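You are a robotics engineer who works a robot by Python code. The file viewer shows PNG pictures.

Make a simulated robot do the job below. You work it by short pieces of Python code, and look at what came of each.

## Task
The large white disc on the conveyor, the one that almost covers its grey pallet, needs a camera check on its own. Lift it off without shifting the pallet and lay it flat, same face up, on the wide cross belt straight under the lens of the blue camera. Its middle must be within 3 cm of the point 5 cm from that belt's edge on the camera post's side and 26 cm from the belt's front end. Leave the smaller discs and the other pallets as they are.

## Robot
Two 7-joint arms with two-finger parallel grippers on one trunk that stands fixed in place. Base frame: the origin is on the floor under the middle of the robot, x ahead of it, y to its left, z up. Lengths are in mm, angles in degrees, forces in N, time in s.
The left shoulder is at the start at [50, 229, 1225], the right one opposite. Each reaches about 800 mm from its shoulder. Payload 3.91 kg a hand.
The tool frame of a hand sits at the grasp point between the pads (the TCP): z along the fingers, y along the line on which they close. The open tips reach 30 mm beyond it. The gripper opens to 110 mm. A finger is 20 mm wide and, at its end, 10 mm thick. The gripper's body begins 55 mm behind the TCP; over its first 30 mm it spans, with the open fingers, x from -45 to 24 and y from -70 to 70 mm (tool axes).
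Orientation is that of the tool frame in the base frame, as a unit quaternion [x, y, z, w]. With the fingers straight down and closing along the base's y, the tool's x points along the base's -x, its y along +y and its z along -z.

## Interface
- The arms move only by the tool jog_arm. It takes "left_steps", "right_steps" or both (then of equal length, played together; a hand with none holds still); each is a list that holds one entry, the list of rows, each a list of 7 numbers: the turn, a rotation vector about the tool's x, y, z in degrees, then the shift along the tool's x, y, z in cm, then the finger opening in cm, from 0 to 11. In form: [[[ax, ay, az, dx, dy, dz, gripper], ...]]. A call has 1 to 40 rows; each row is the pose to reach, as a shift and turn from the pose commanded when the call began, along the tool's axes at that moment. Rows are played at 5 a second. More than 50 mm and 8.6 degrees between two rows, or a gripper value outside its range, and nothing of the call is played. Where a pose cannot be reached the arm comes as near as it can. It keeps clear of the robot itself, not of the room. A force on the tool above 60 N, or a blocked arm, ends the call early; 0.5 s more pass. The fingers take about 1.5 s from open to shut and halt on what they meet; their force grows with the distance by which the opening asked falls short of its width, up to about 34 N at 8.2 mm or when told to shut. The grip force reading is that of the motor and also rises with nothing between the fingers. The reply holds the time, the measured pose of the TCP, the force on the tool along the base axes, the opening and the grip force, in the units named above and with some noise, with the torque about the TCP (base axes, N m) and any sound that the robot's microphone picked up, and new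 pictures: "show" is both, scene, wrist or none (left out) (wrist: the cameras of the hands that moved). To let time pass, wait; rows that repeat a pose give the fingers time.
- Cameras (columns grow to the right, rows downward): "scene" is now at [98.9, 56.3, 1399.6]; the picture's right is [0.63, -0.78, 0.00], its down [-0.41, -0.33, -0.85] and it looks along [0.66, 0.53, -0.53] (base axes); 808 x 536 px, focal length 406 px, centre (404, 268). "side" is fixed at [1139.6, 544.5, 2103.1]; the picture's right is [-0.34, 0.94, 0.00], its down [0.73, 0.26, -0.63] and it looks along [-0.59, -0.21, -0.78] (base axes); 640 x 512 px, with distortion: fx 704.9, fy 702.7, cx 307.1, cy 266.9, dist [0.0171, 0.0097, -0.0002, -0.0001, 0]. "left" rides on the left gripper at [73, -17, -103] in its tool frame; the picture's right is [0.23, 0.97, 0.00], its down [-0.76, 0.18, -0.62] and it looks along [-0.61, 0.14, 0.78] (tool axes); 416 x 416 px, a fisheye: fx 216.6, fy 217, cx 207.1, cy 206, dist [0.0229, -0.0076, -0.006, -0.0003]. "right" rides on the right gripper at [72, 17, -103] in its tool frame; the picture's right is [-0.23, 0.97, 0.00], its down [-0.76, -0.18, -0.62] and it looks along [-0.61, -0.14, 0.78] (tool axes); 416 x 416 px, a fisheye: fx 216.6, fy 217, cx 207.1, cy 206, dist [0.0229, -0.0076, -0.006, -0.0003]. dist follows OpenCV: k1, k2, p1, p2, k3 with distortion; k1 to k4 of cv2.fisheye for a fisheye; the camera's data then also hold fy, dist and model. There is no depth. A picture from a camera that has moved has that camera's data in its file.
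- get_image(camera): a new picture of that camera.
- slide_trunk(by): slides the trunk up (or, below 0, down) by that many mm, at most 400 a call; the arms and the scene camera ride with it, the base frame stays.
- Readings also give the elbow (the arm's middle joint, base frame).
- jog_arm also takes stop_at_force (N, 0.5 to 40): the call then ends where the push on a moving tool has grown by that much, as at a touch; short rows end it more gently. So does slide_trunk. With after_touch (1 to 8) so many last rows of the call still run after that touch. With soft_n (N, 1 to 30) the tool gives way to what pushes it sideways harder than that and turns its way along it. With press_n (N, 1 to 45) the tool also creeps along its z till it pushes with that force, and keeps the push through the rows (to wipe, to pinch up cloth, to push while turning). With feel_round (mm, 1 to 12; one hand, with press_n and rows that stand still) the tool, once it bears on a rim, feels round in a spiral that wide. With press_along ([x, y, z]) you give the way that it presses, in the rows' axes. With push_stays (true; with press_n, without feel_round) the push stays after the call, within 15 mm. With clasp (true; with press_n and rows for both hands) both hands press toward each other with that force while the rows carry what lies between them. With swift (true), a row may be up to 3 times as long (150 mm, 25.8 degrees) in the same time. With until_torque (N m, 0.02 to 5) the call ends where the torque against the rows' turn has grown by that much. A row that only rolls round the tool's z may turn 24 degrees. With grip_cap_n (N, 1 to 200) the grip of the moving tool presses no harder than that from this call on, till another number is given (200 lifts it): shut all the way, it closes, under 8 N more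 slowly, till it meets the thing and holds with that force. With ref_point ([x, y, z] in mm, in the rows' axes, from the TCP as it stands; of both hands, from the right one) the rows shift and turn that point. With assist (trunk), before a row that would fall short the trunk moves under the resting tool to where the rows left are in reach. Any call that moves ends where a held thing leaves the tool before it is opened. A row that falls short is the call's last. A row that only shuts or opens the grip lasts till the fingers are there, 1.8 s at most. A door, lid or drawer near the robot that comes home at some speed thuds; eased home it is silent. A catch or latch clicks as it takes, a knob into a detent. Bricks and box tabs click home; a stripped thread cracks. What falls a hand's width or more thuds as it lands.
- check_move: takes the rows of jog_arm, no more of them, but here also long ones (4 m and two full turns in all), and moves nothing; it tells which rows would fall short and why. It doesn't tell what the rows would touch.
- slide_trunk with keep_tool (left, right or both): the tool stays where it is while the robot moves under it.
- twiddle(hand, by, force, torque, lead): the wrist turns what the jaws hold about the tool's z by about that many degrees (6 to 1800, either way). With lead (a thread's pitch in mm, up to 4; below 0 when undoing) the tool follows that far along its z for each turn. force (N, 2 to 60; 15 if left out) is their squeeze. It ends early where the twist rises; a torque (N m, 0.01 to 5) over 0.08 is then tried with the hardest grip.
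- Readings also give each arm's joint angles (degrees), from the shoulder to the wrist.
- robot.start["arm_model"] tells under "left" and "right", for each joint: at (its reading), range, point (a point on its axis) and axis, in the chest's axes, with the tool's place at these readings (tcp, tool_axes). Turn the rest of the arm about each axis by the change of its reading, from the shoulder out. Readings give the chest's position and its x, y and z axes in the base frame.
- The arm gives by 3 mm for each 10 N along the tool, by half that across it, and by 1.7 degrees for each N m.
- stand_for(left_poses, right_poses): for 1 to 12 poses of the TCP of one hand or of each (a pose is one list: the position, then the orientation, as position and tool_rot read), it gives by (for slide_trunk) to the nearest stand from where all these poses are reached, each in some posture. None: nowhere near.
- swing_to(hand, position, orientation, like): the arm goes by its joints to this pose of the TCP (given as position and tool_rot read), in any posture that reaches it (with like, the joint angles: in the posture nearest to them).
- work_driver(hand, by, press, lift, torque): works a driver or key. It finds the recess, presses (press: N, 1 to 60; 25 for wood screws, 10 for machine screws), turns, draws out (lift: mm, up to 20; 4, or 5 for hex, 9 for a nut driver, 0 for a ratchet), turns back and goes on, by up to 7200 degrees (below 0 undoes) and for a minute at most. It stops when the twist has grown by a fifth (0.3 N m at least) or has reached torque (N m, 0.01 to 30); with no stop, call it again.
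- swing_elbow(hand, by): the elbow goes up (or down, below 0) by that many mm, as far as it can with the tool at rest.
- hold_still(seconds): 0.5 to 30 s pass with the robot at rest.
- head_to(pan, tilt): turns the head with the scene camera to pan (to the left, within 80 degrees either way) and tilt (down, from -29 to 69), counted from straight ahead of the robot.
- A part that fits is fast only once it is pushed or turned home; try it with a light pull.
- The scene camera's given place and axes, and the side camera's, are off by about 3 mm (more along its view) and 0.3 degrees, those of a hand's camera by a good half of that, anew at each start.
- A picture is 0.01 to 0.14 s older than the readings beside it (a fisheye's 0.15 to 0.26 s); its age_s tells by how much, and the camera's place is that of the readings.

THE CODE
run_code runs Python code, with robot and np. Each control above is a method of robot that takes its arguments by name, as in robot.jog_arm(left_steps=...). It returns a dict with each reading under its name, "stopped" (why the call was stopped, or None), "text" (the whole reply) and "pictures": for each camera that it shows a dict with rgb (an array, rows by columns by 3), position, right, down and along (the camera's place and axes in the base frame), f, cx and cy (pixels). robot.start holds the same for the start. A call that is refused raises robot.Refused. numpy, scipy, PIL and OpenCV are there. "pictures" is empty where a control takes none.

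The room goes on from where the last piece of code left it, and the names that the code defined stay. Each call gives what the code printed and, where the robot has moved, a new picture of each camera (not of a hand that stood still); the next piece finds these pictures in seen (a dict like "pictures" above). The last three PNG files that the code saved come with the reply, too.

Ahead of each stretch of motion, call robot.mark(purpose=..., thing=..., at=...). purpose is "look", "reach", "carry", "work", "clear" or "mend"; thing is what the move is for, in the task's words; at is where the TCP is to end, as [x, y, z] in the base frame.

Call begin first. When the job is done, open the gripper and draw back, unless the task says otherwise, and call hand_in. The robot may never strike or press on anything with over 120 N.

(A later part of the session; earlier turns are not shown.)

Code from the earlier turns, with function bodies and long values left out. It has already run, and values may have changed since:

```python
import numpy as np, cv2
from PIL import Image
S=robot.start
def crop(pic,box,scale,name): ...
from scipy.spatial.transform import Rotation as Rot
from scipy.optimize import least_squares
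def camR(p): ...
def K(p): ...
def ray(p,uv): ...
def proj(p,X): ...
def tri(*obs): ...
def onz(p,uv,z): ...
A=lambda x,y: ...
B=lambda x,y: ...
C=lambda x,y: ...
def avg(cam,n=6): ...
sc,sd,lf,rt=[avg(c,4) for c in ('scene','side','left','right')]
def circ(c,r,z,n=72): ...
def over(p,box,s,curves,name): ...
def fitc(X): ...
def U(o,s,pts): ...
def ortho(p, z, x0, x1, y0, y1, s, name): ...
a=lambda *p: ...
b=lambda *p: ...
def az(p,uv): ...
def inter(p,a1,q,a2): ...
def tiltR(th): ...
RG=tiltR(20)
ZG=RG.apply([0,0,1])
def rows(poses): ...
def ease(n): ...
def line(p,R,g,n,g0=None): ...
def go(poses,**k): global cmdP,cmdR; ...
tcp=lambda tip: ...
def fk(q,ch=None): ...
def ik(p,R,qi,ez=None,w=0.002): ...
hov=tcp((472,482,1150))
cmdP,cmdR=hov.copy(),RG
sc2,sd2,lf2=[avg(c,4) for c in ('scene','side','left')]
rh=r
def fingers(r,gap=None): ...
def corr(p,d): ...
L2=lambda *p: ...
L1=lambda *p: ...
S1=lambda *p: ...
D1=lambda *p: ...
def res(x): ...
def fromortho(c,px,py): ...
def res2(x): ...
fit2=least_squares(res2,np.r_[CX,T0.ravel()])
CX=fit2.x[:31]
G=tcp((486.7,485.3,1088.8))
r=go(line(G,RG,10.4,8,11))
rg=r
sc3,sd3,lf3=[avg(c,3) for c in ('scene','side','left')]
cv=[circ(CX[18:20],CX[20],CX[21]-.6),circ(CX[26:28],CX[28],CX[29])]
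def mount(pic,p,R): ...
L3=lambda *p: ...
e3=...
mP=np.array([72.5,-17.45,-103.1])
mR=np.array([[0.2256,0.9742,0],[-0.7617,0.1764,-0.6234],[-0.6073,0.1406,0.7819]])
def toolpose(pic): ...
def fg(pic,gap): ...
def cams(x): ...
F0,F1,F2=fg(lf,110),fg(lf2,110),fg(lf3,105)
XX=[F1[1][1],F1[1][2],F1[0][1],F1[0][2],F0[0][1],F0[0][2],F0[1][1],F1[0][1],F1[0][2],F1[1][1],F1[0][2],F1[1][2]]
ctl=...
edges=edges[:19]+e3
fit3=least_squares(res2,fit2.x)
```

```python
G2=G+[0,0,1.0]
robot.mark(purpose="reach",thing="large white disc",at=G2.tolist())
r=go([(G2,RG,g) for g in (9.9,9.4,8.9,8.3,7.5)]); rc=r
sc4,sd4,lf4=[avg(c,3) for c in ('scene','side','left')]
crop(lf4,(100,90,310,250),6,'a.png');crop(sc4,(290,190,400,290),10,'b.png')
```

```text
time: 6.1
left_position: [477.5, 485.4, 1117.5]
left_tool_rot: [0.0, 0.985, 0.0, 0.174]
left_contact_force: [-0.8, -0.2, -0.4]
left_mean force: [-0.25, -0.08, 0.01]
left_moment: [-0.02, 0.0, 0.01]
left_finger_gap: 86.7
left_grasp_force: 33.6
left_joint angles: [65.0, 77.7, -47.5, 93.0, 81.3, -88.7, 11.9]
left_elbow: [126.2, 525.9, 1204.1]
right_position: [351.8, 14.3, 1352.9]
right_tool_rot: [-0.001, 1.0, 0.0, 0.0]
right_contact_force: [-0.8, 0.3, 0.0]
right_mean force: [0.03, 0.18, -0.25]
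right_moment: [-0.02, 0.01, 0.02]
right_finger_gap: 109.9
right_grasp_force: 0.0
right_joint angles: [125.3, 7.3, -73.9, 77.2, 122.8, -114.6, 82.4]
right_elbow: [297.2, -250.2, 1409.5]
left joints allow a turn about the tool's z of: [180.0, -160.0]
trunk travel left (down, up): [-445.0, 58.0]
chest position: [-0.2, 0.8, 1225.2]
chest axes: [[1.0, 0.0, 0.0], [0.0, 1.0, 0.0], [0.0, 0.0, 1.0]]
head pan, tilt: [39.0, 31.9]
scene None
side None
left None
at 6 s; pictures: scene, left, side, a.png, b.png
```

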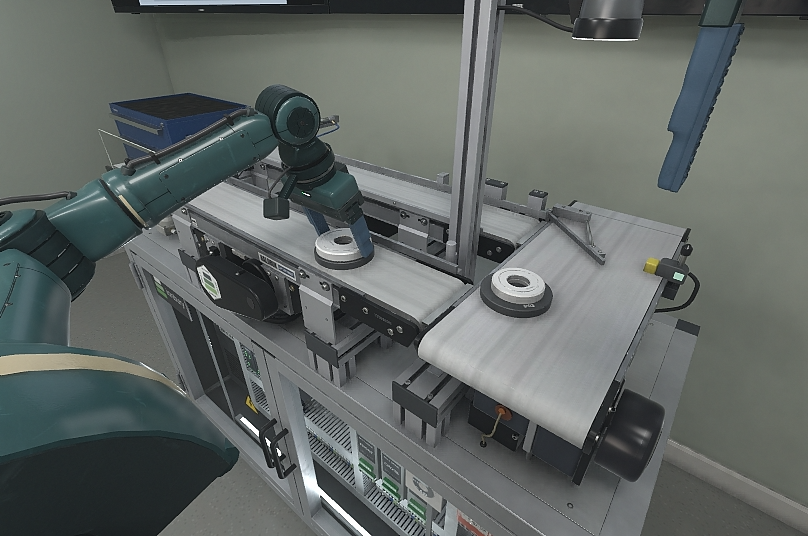

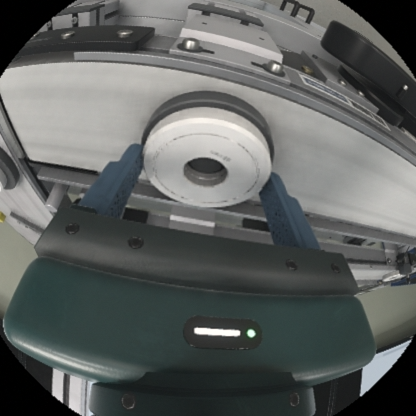

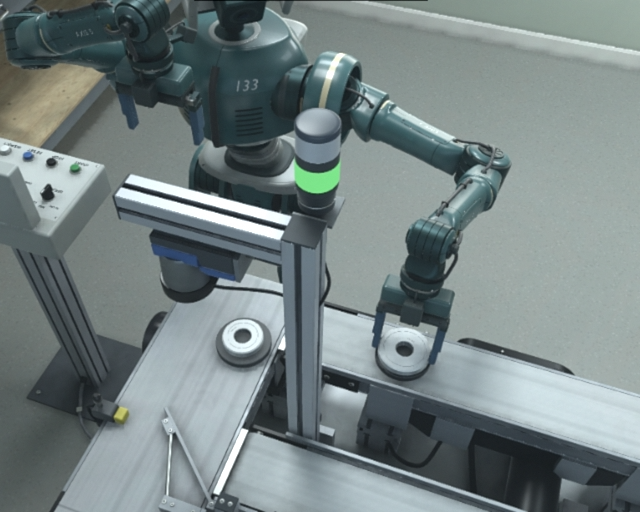

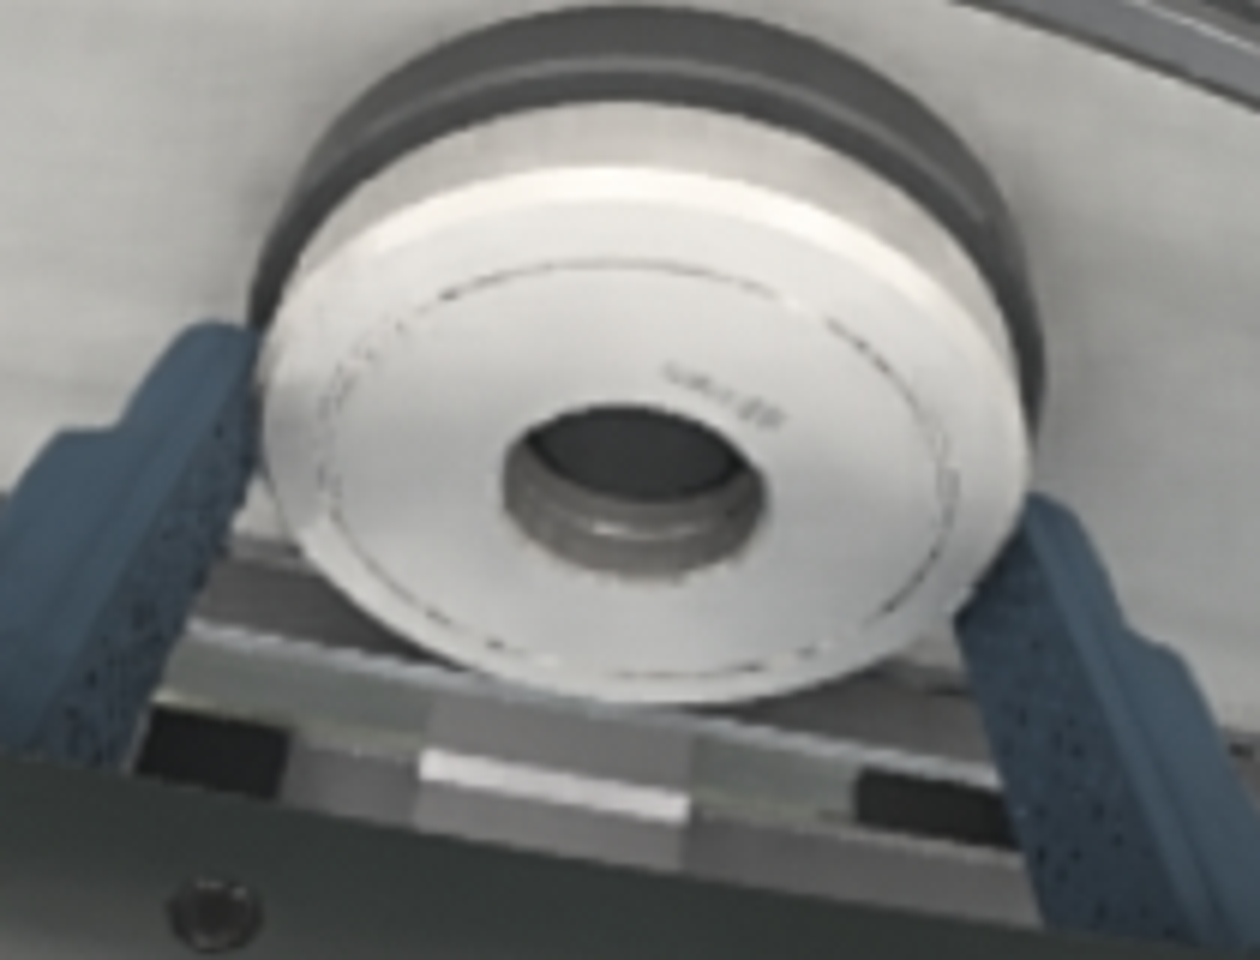

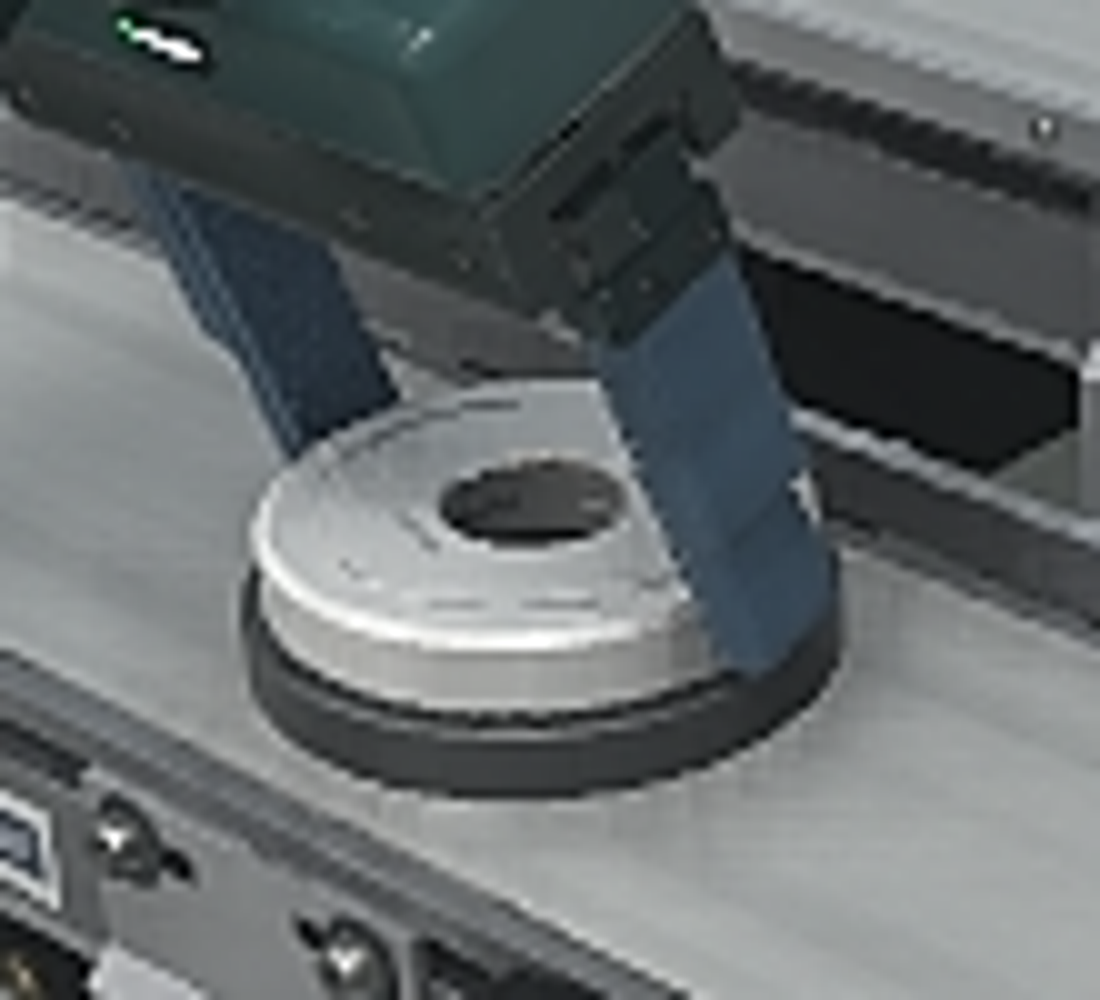

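```python
from scipy.interpolate import PchipInterpolator
D0=np.array([483.5,485.3,1083.5]); off=G2-D0
W=np.array([D0,(483.5,485.3,1102),(483.5,470,1125),(487,420,1132),(505,330,1132),(555,250,1128),(620,220,1121),(655,216,1106),(659,216,1082)])
s=np.r_[0,np.cumsum(np.linalg.norm(np.diff(W,axis=0),axis=1))]; f=PchipInterpolator(s,W)
path=f(ease(20)*s[-1]); print(path.round(),np.linalg.norm(np.diff(path,axis=0),axis=1).max())
poses=[(p+off,RG,7.5) for p in path]
ck=robot.check_move(left_steps=rows(poses+[(np.array([659,216,1068])+off,RG,7.5)])); print(ck['text'])
if 'fall short' not in ck['text']:
    robot.mark(purpose="carry",thing="large white disc",at=(np.array([659,216,1072.])+off).tolist())
    r=go(poses)
    sc5,sd5,lf5=[avg(c,3) for c in ('scene','side','left')]
    crop(lf5,(100,90,310,250),6,'a.png');crop(sc5,(460,150,660,330),6,'b.png')
```

```text
[[ 484.  485. 1087.]
 [ 484.  485. 1096.]
 [ 484.  484. 1109.]
 [ 484.  472. 1124.]
 [ 484.  453. 1129.]
 [ 486.  427. 1132.]
 [ 490.  399. 1132.]
 [ 495.  370. 1132.]
 [ 502.  340. 1132.]
 [ 512.  311. 1132.]
 [ 528.  282. 1130.]
 [ 547.  258. 1129.]
 [ 568.  241. 1127.]
 [ 594.  228. 1125.]
 [ 618.  220. 1121.]
 [ 641.  217. 1115.]
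 [ 655.  216. 1107.]
 [ 658.  216. 1095.]
 [ 659.  216. 1086.]
 [ 659.  216. 1082.]] 33.04353219653845
every row is in reach
time: 10.5
left_position: [652.2, 213.9, 1116.5]
left_tool_rot: [0.0, 0.985, 0.0, 0.174]
left_contact_force: [-0.5, 0.5, -0.8]
left_moment: [0.02, 0.04, 0.0]
left_finger_gap: 86.4
left_grasp_force: 33.1
left_joint angles: [83.3, 26.0, -61.1, 62.7, 61.4, -92.6, 29.9]
left_elbow: [336.5, 351.5, 1200.4]
right_position: [351.9, 14.3, 1352.8]
right_tool_rot: [-0.001, 1.0, 0.0, 0.0]
right_contact_force: [0.2, 0.5, -0.7]
right_moment: [0.02, 0.03, -0.02]
right_finger_gap: 109.9
right_grasp_force: 0.2
right_joint angles: [125.4, 7.2, -73.9, 76.9, 122.9, -114.7, 82.3]
right_elbow: [297.8, -247.3, 1408.3]
left joints allow a turn about the tool's z of: [200.0, -190.0]
trunk travel left (down, up): [-445.0, 58.0]
chest position: [0.3, 0.4, 1223.7]
chest axes: [[1.0, 0.0, -0.0001], [0.0, 1.0, 0.0], [0.0001, 0.0, 1.0]]
head pan, tilt: [39.0, 31.9]
scene None
side None
left None
at 11 s; pictures: scene, left, side, a.png, b.png
```

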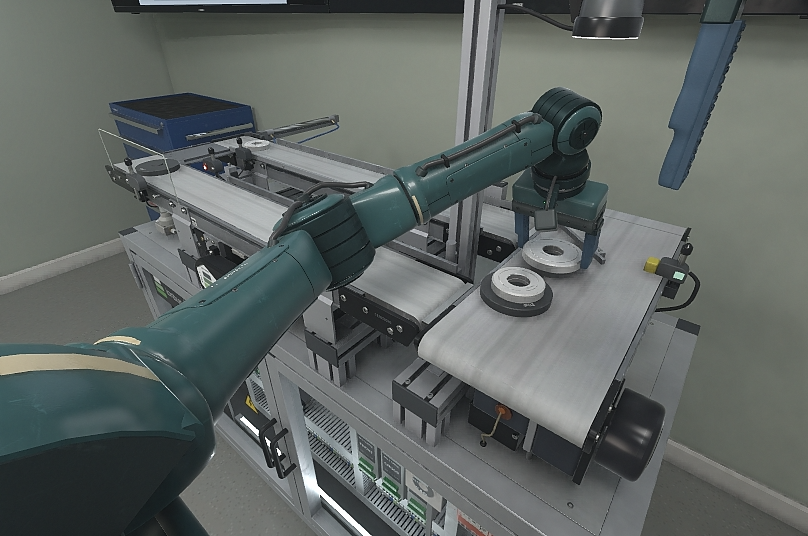

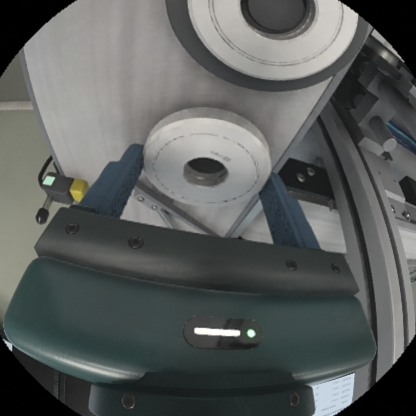

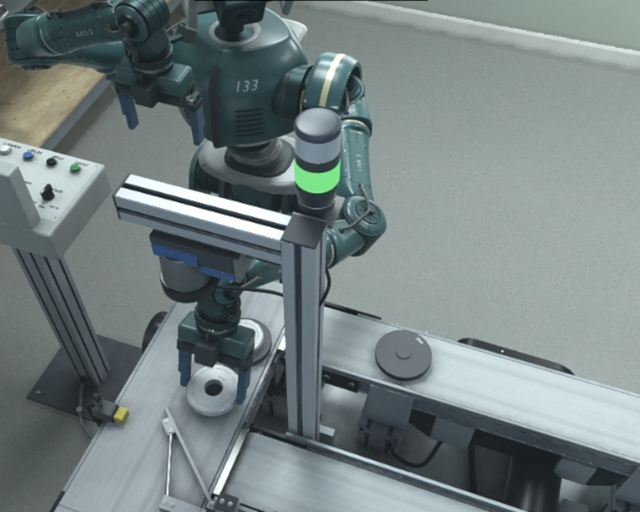

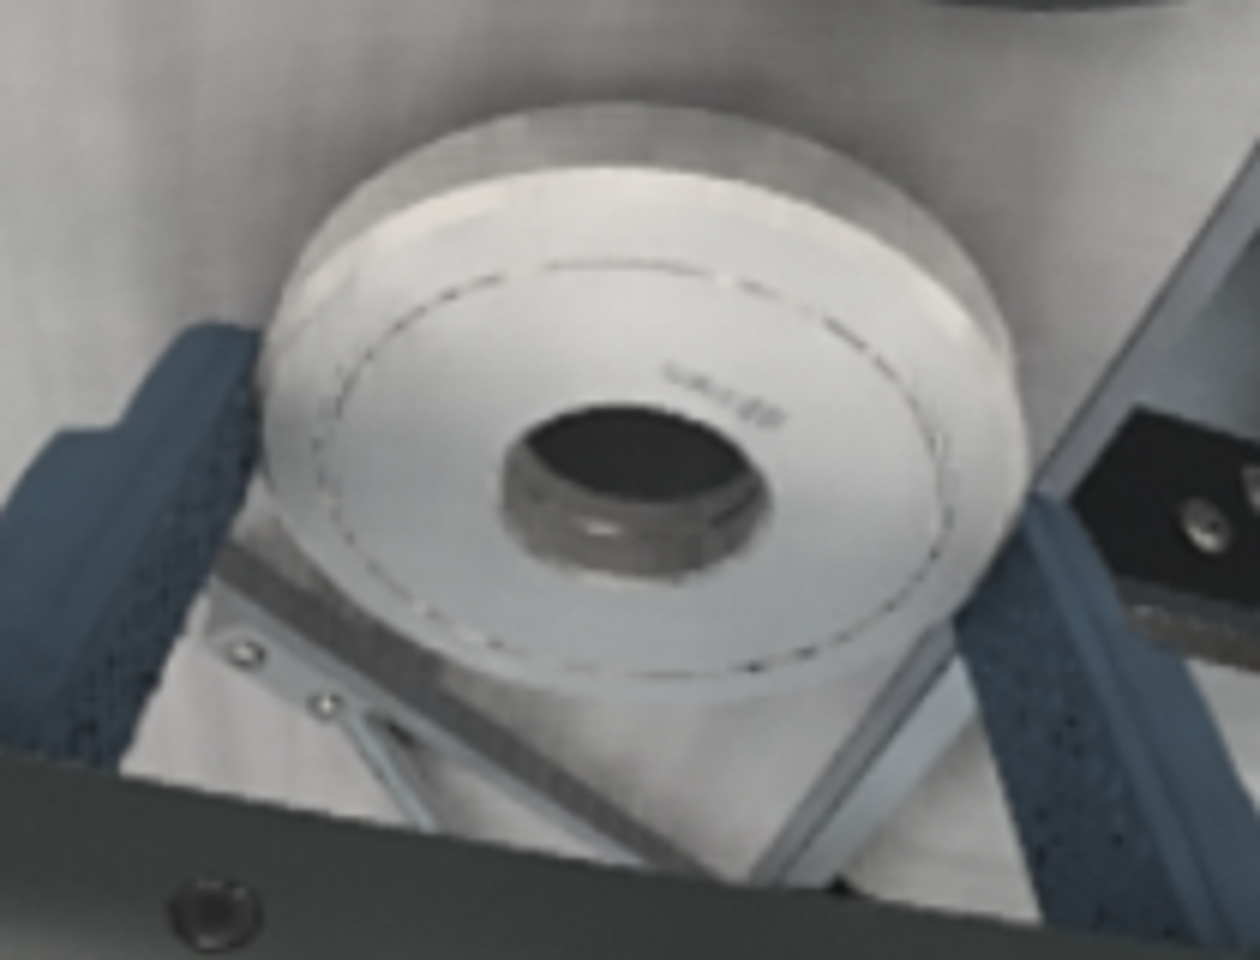

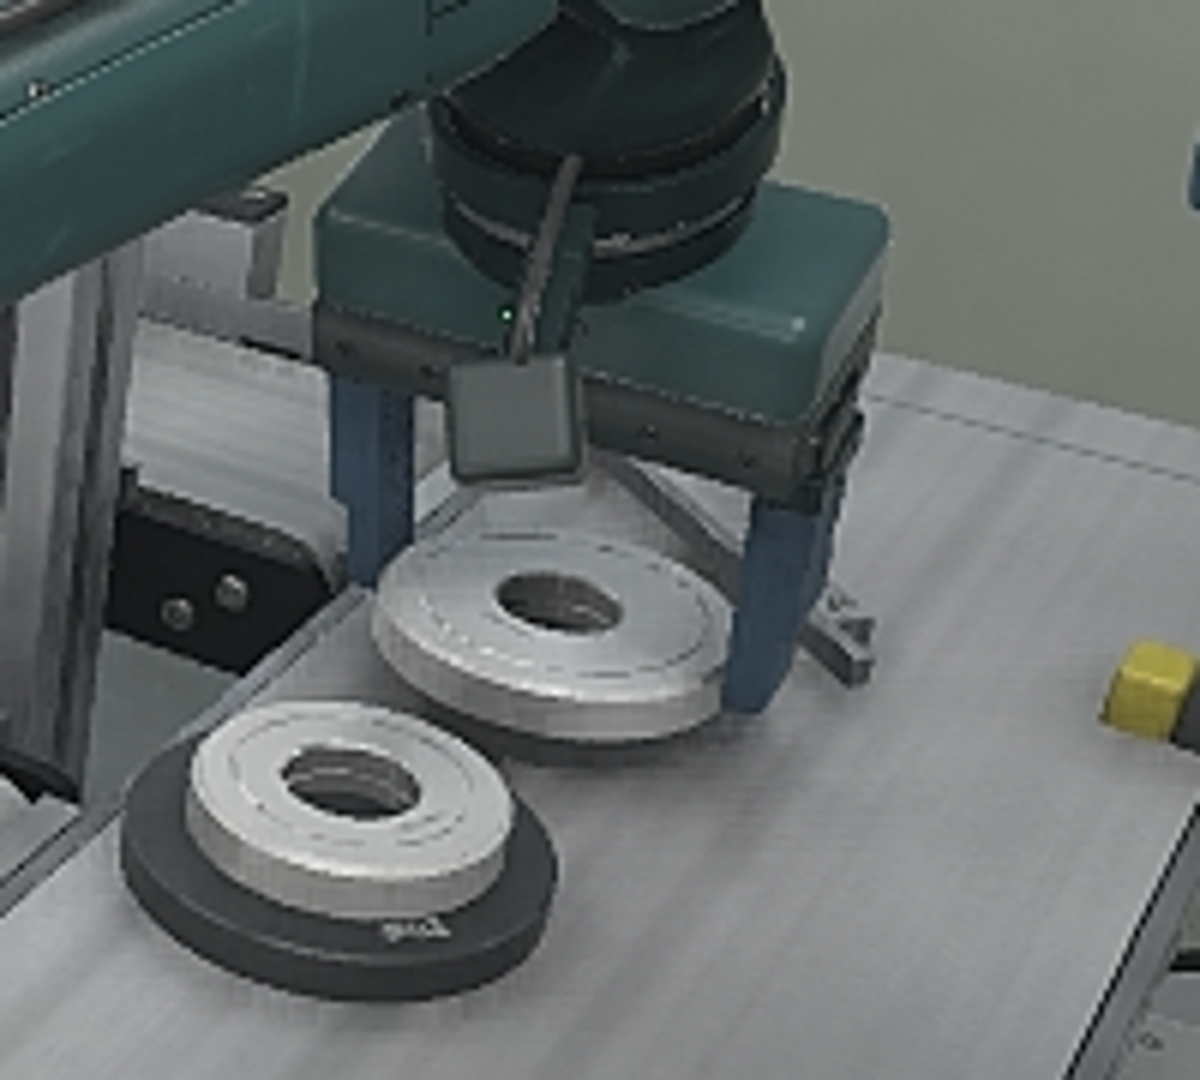

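```python
robot.mark(purpose="carry",thing="large white disc",at=(np.array([659,217,1072.])+off).tolist())
p0=cmdP.copy()
r=go([(p0+[0,min(1,d/4),-d],RG,7.5) for d in (2,4.5,6.5,8,9,10,11,12,13,14)],stop_at_force=3)
print(r['stopped'])
sc6,sd6,lf6=[avg(c,3) for c in ('scene','side','left')]
crop(lf6,(100,90,310,250),6,'a.png');crop(sc6,(460,150,660,330),6,'b.png')
```

```text
time: 12.7
left_position: [651.2, 218.1, 1105.4]
left_tool_rot: [0.0, 0.985, 0.0, 0.174]
left_contact_force: [-0.8, -0.1, 0.3]
left_moment: [0.04, -0.03, -0.01]
left_finger_gap: 86.4
left_grasp_force: 33.0
left_joint angles: [81.9, 26.5, -61.2, 63.3, 61.0, -91.5, 29.9]
left_elbow: [330.7, 352.0, 1194.6]
right_position: [351.7, 14.3, 1352.9]
right_tool_rot: [-0.001, 1.0, 0.0, 0.0]
right_contact_force: [0.2, 0.9, 0.4]
right_moment: [0.01, -0.01, -0.02]
right_finger_gap: 109.9
right_grasp_force: 0.1
right_joint angles: [125.4, 7.2, -73.9, 76.9, 122.9, -114.7, 82.3]
right_elbow: [297.8, -247.3, 1408.3]
left joints allow a turn about the tool's z of: [200.0, -190.0]
trunk travel left (down, up): [-445.0, 58.0]
chest position: [0.2, 0.4, 1223.7]
chest axes: [[1.0, 0.0, 0.0], [0.0, 1.0, 0.0], [0.0, 0.0, 1.0]]
head pan, tilt: [39.0, 31.9]
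None
scene None
side None
left None
at 13 s; pictures: scene, left, side, a.png, b.png
```

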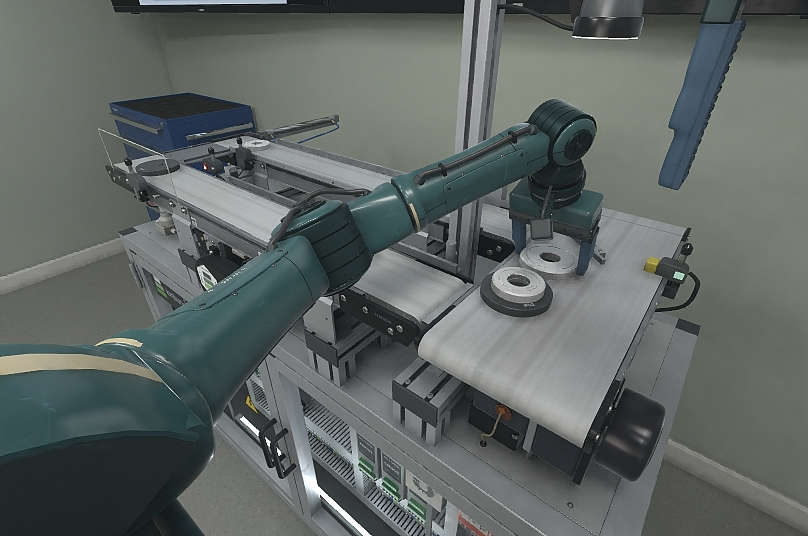

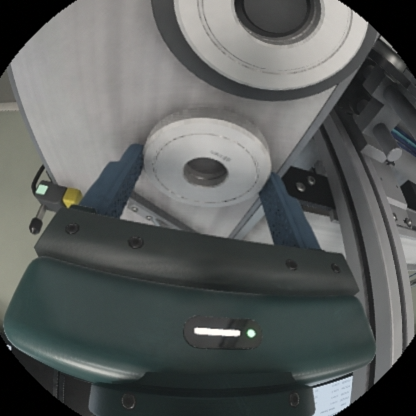

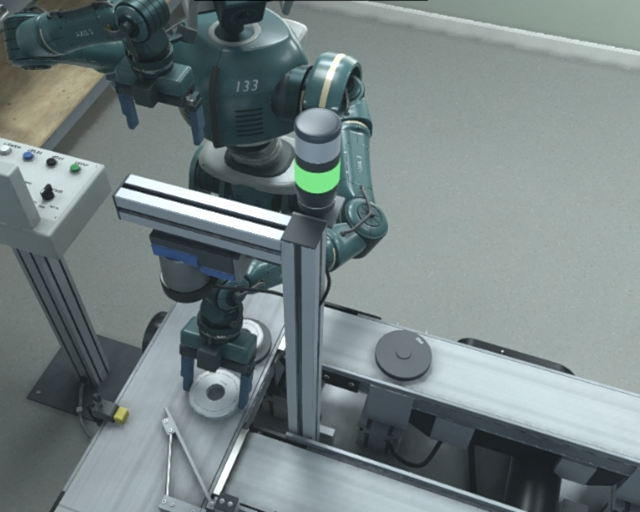

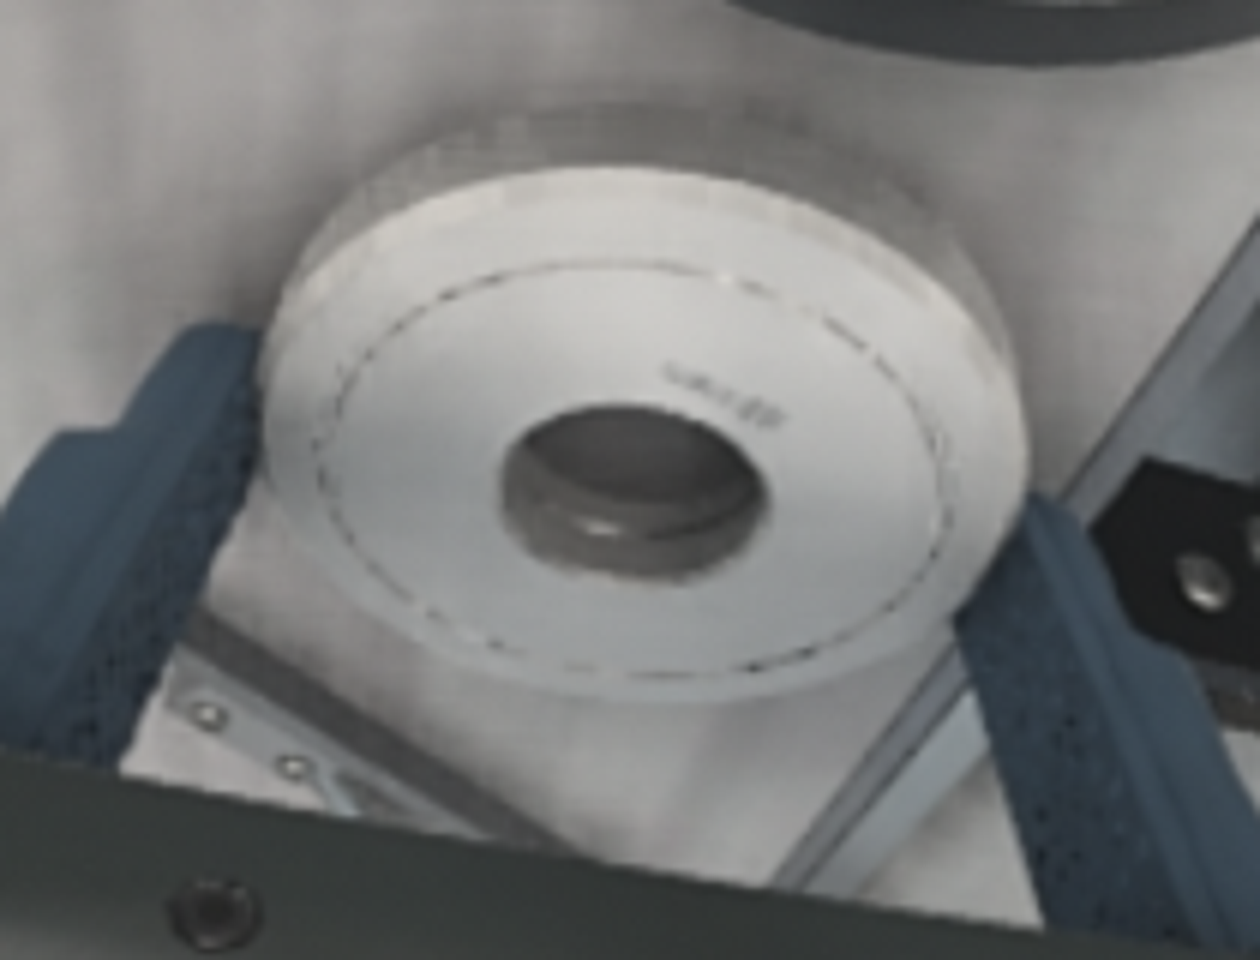

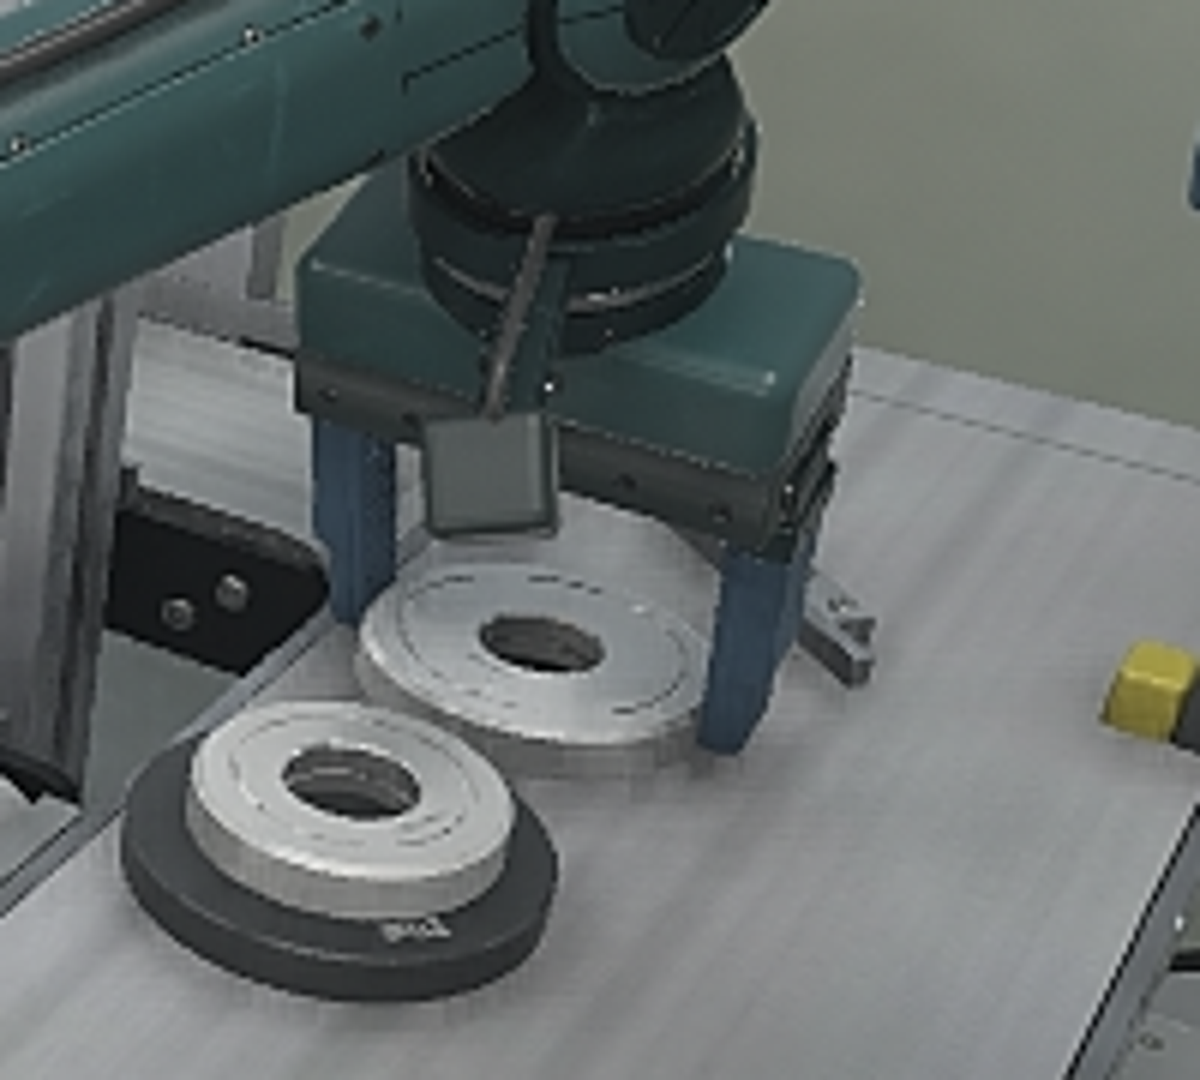

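```python
print([toolpose(p)[0].round(1) for p in (lf4,lf5,lf6)],cmdP)
p0=cmdP.copy()
r=go([(p0+[0,0,-d],RG,7.5) for d in (.8,1.6,2.4,3.2,4,4.8)],stop_at_force=2.5)
print(r['stopped'])
```

```text
[array([ 476.2,  487. , 1116. ]), array([ 651.6,  216.2, 1116.8]), array([ 652.9,  217.7, 1104.1])] [ 651.9393957   217.         1102.49077862]
time: 13.6
left_position: [651.3, 218.0, 1105.4]
left_tool_rot: [0.0, 0.985, 0.0, 0.174]
left_contact_force: [0.2, 1.2, 0.7]
left_moment: [0.04, 0.0, 0.02]
left_finger_gap: 86.4
left_grasp_force: 32.6
left_joint angles: [81.9, 26.5, -61.1, 63.3, 60.9, -91.5, 29.9]
left_elbow: [330.7, 352.0, 1194.6]
right_position: [351.8, 14.3, 1352.8]
right_tool_rot: [-0.001, 1.0, 0.0, 0.0]
right_contact_force: [-0.2, -0.3, 0.1]
right_moment: [-0.01, -0.03, -0.05]
right_finger_gap: 109.9
right_grasp_force: 0.2
right_joint angles: [125.4, 7.2, -73.9, 76.9, 122.9, -114.7, 82.3]
right_elbow: [297.8, -247.3, 1408.3]
left joints allow a turn about the tool's z of: [200.0, -190.0]
trunk travel left (down, up): [-444.0, 59.0]
chest position: [0.2, 0.4, 1223.7]
chest axes: [[1.0, 0.0, 0.0], [0.0, 1.0, 0.0], [0.0, 0.0, 1.0]]
head pan, tilt: [39.0, 31.9]
stopped in row 2 (left hand): the force on the tool changed by as much as was asked; the commanded pose now lies on the row's line, as far along as the tool got
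stopped in row 2 (left hand): the force on the tool changed by as much as was asked; the commanded pose now lies on the row's line, as far along as the tool got
at 14 s; pictures: scene, side
```

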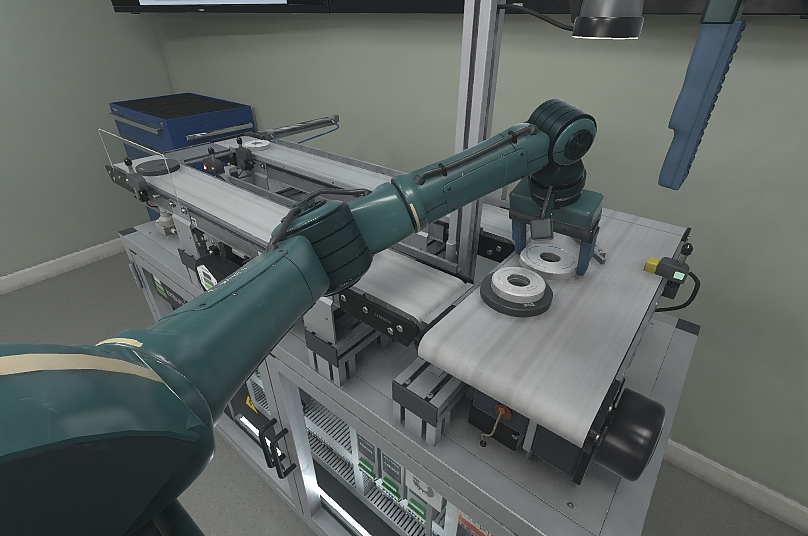

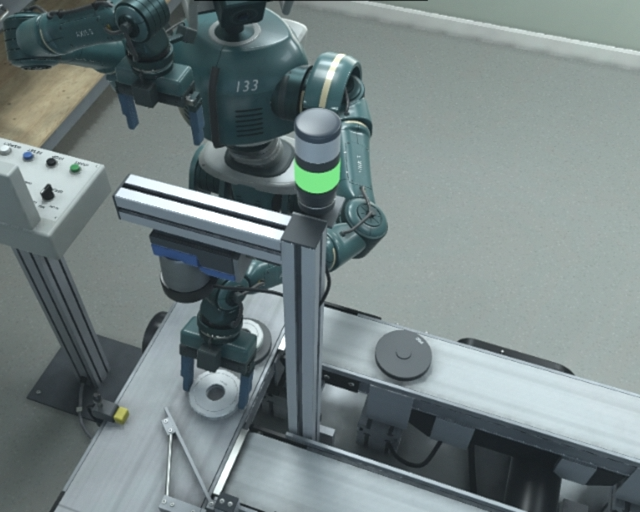

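```python
p0=cmdP.copy(); R0=cmdR
W=np.array([p0,p0-ZG*25,p0+[-30,1,58],p0+[-90,12,95],p0+[-190,45,130]])
s=np.r_[0,np.cumsum(np.linalg.norm(np.diff(W,axis=0),axis=1))]; path=PchipInterpolator(s,W)(ease(11)*s[-1])
poses=[(p,R0,10.1) for p in path]
ck=robot.check_move(left_steps=rows(poses)); print(ck['text'])
if 'fall short' not in ck['text']:
    robot.mark(purpose="clear",thing="large white disc",at=path[-1].tolist())
    r=go([(p0,R0,10.1)])
    if r['left_finger_gap']>95: r=go(poses)
    sc7,sd7,lf7=[avg(c,3) for c in ('scene','side','left')]
    ortho(corr(sd7,CX[12:18]),1085,350,800,0,600,2,'a.png');ortho(corr(sc7,CX[6:12]),1085,350,800,0,600,2,'b.png')
    bx=(170,300,450,430)
    im=np.vstack([np.array(Image.fromarray(p['rgb']).crop(bx).resize((1120,520),Image.BICUBIC)) for p in (sd,sd7)]);Image.fromarray(im).save('c.png')
```

```text
every row is in reach
time: 14.2
left_position: [651.2, 218.0, 1105.4]
left_tool_rot: [0.0, 0.985, 0.0, 0.174]
left_contact_force: [-0.2, 0.4, 0.3]
left_mean force: [-0.16, 0.06, 0.23]
left_moment: [0.02, 0.01, -0.03]
left_finger_gap: 100.6
left_grasp_force: 0.3
left_joint angles: [81.9, 26.5, -61.1, 63.3, 61.0, -91.5, 29.9]
left_elbow: [330.7, 352.0, 1194.6]
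right_position: [351.8, 14.3, 1352.9]
right_tool_rot: [-0.001, 1.0, 0.0, 0.0]
right_contact_force: [-0.1, 0.4, -0.5]
right_mean force: [-0.17, 0.14, -0.22]
right_moment: [-0.02, -0.01, -0.01]
right_finger_gap: 109.9
right_grasp_force: 0.1
right_joint angles: [125.4, 7.2, -73.9, 76.9, 122.9, -114.7, 82.3]
right_elbow: [297.8, -247.3, 1408.3]
left joints allow a turn about the tool's z of: [200.0, -190.0]
trunk travel left (down, up): [-444.0, 59.0]
chest position: [0.2, 0.4, 1223.7]
chest axes: [[1.0, 0.0, 0.0], [0.0, 1.0, 0.0], [0.0, 0.0, 1.0]]
head pan, tilt: [39.0, 31.9]
time: 16.8
left_position: [461.1, 262.5, 1234.0]
left_tool_rot: [0.0, 0.985, 0.0, 0.174]
left_contact_force: [-1.2, 0.3, -0.1]
left_moment: [-0.03, 0.0, -0.02]
left_finger_gap: 100.6
left_grasp_force: 0.1
left_joint angles: [101.6, 55.4, -68.6, 106.9, 89.6, -105.1, 50.6]
left_elbow: [236.6, 473.8, 1267.7]
right_position: [351.8, 14.3, 1352.8]
right_tool_rot: [-0.001, 1.0, 0.0, 0.0]
right_contact_force: [0.2, 0.4, -0.7]
right_moment: [0.0, 0.0, 0.01]
right_finger_gap: 109.9
right_grasp_force: 0.1
right_joint angles: [125.3, 7.2, -73.9, 77.1, 122.8, -114.7, 82.4]
right_elbow: [299.4, -248.9, 1407.5]
left joints allow a turn about the tool's z of: [220.0, -120.0]
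trunk travel left (down, up): [-444.0, 59.0]
chest position: [0.3, -0.3, 1225.5]
chest axes: [[1.0, 0.0, -0.0001], [0.0, 1.0, 0.0001], [0.0001, -0.0001, 1.0]]
head pan, tilt: [39.0, 31.9]
scene None
side None
left None
at 17 s; pictures: scene, left, side, a.png, b.png, c.png
```

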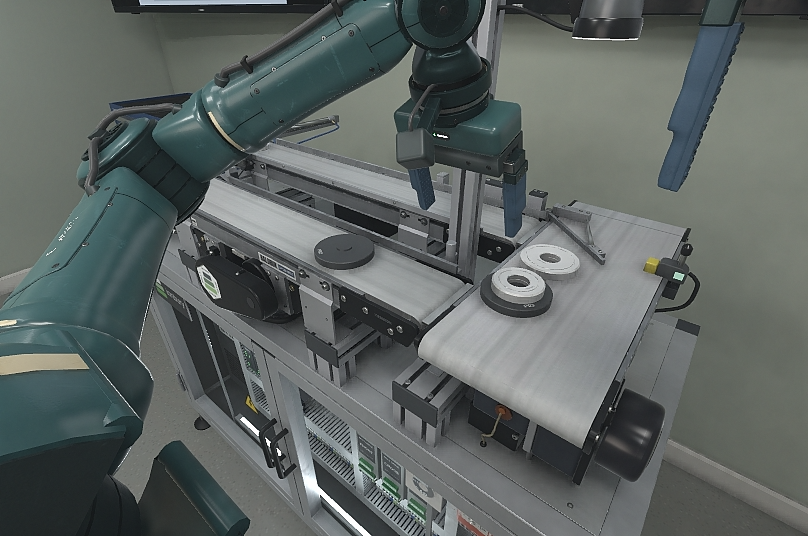

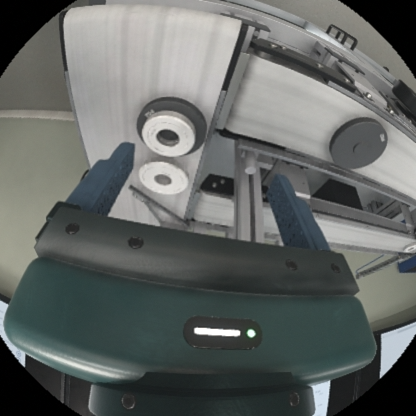

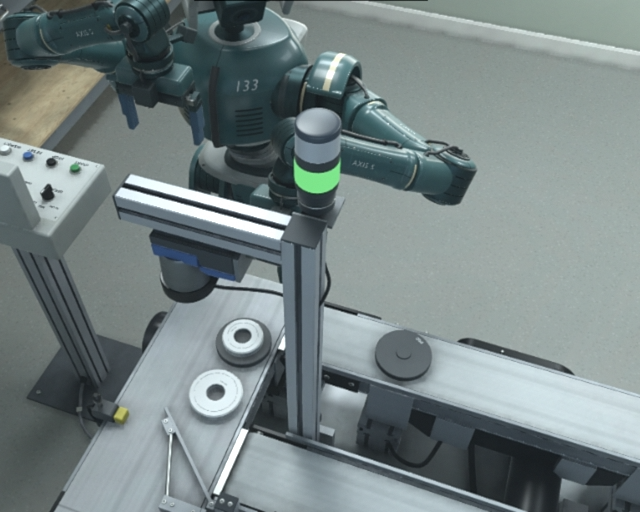

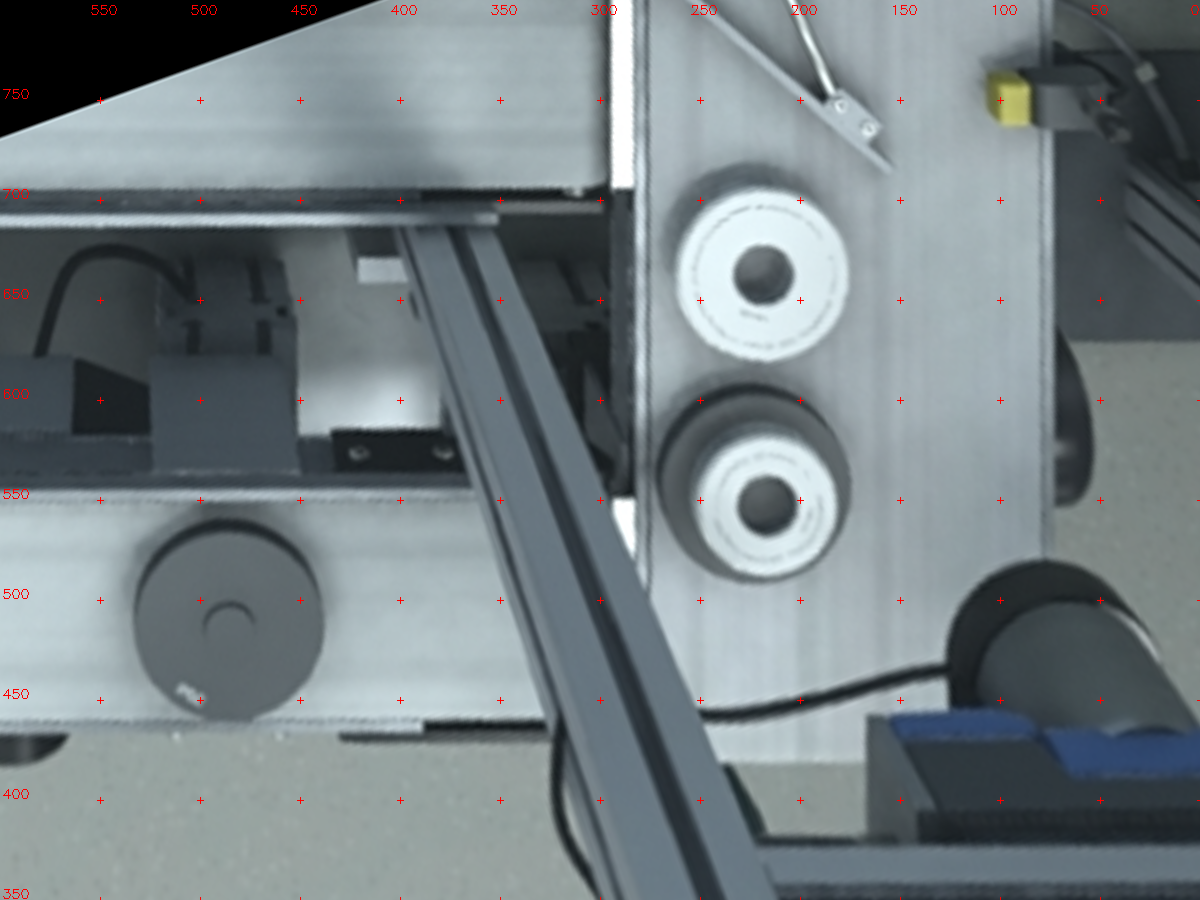

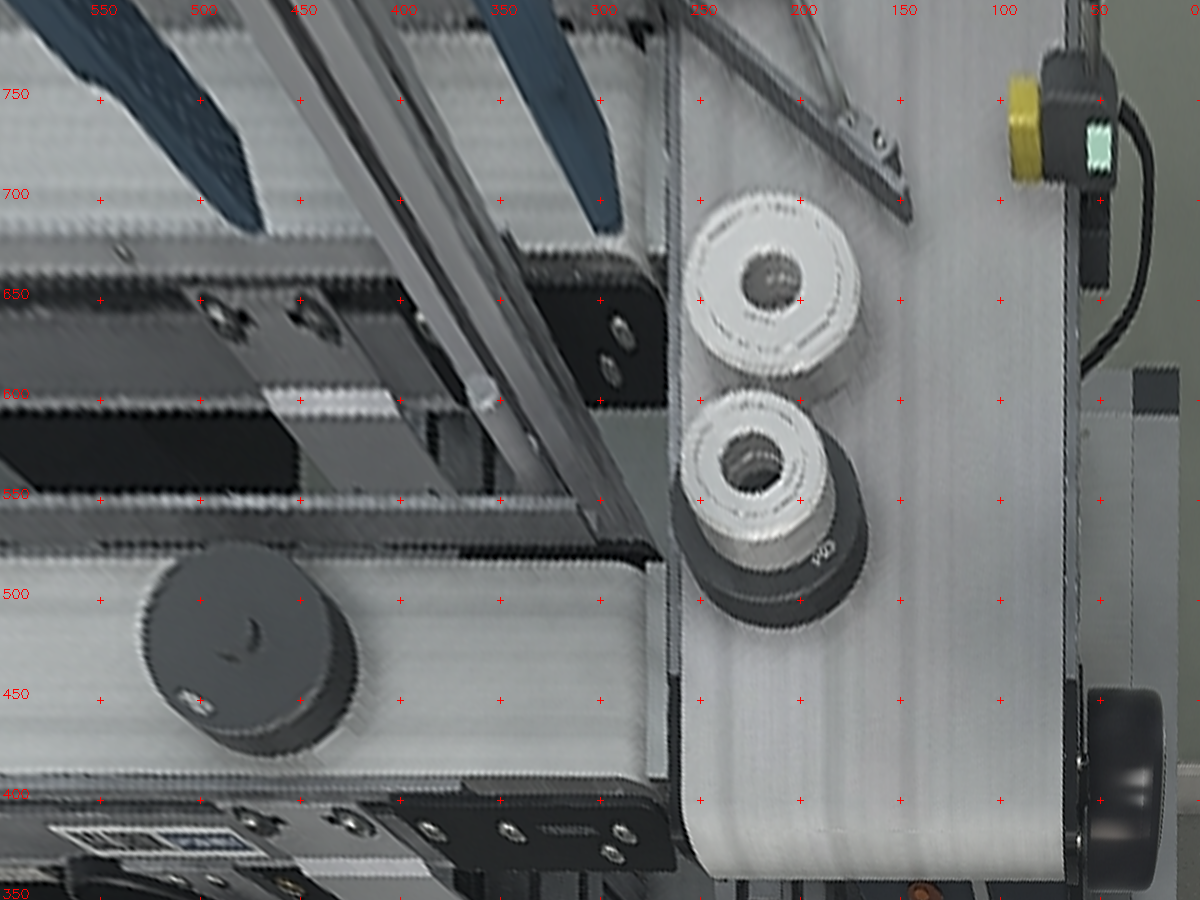

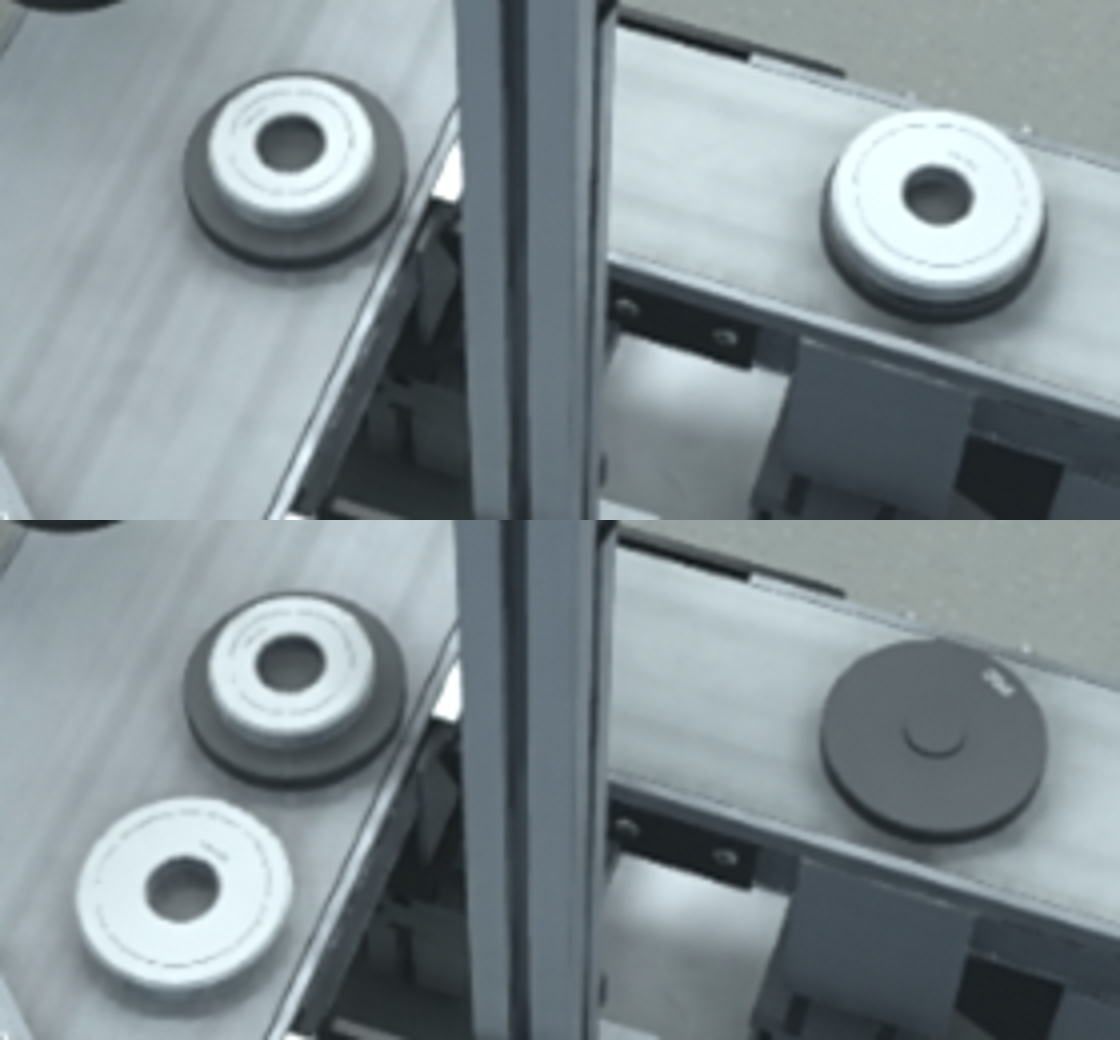

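Request:
hand_in()

```text
Handed in.
```

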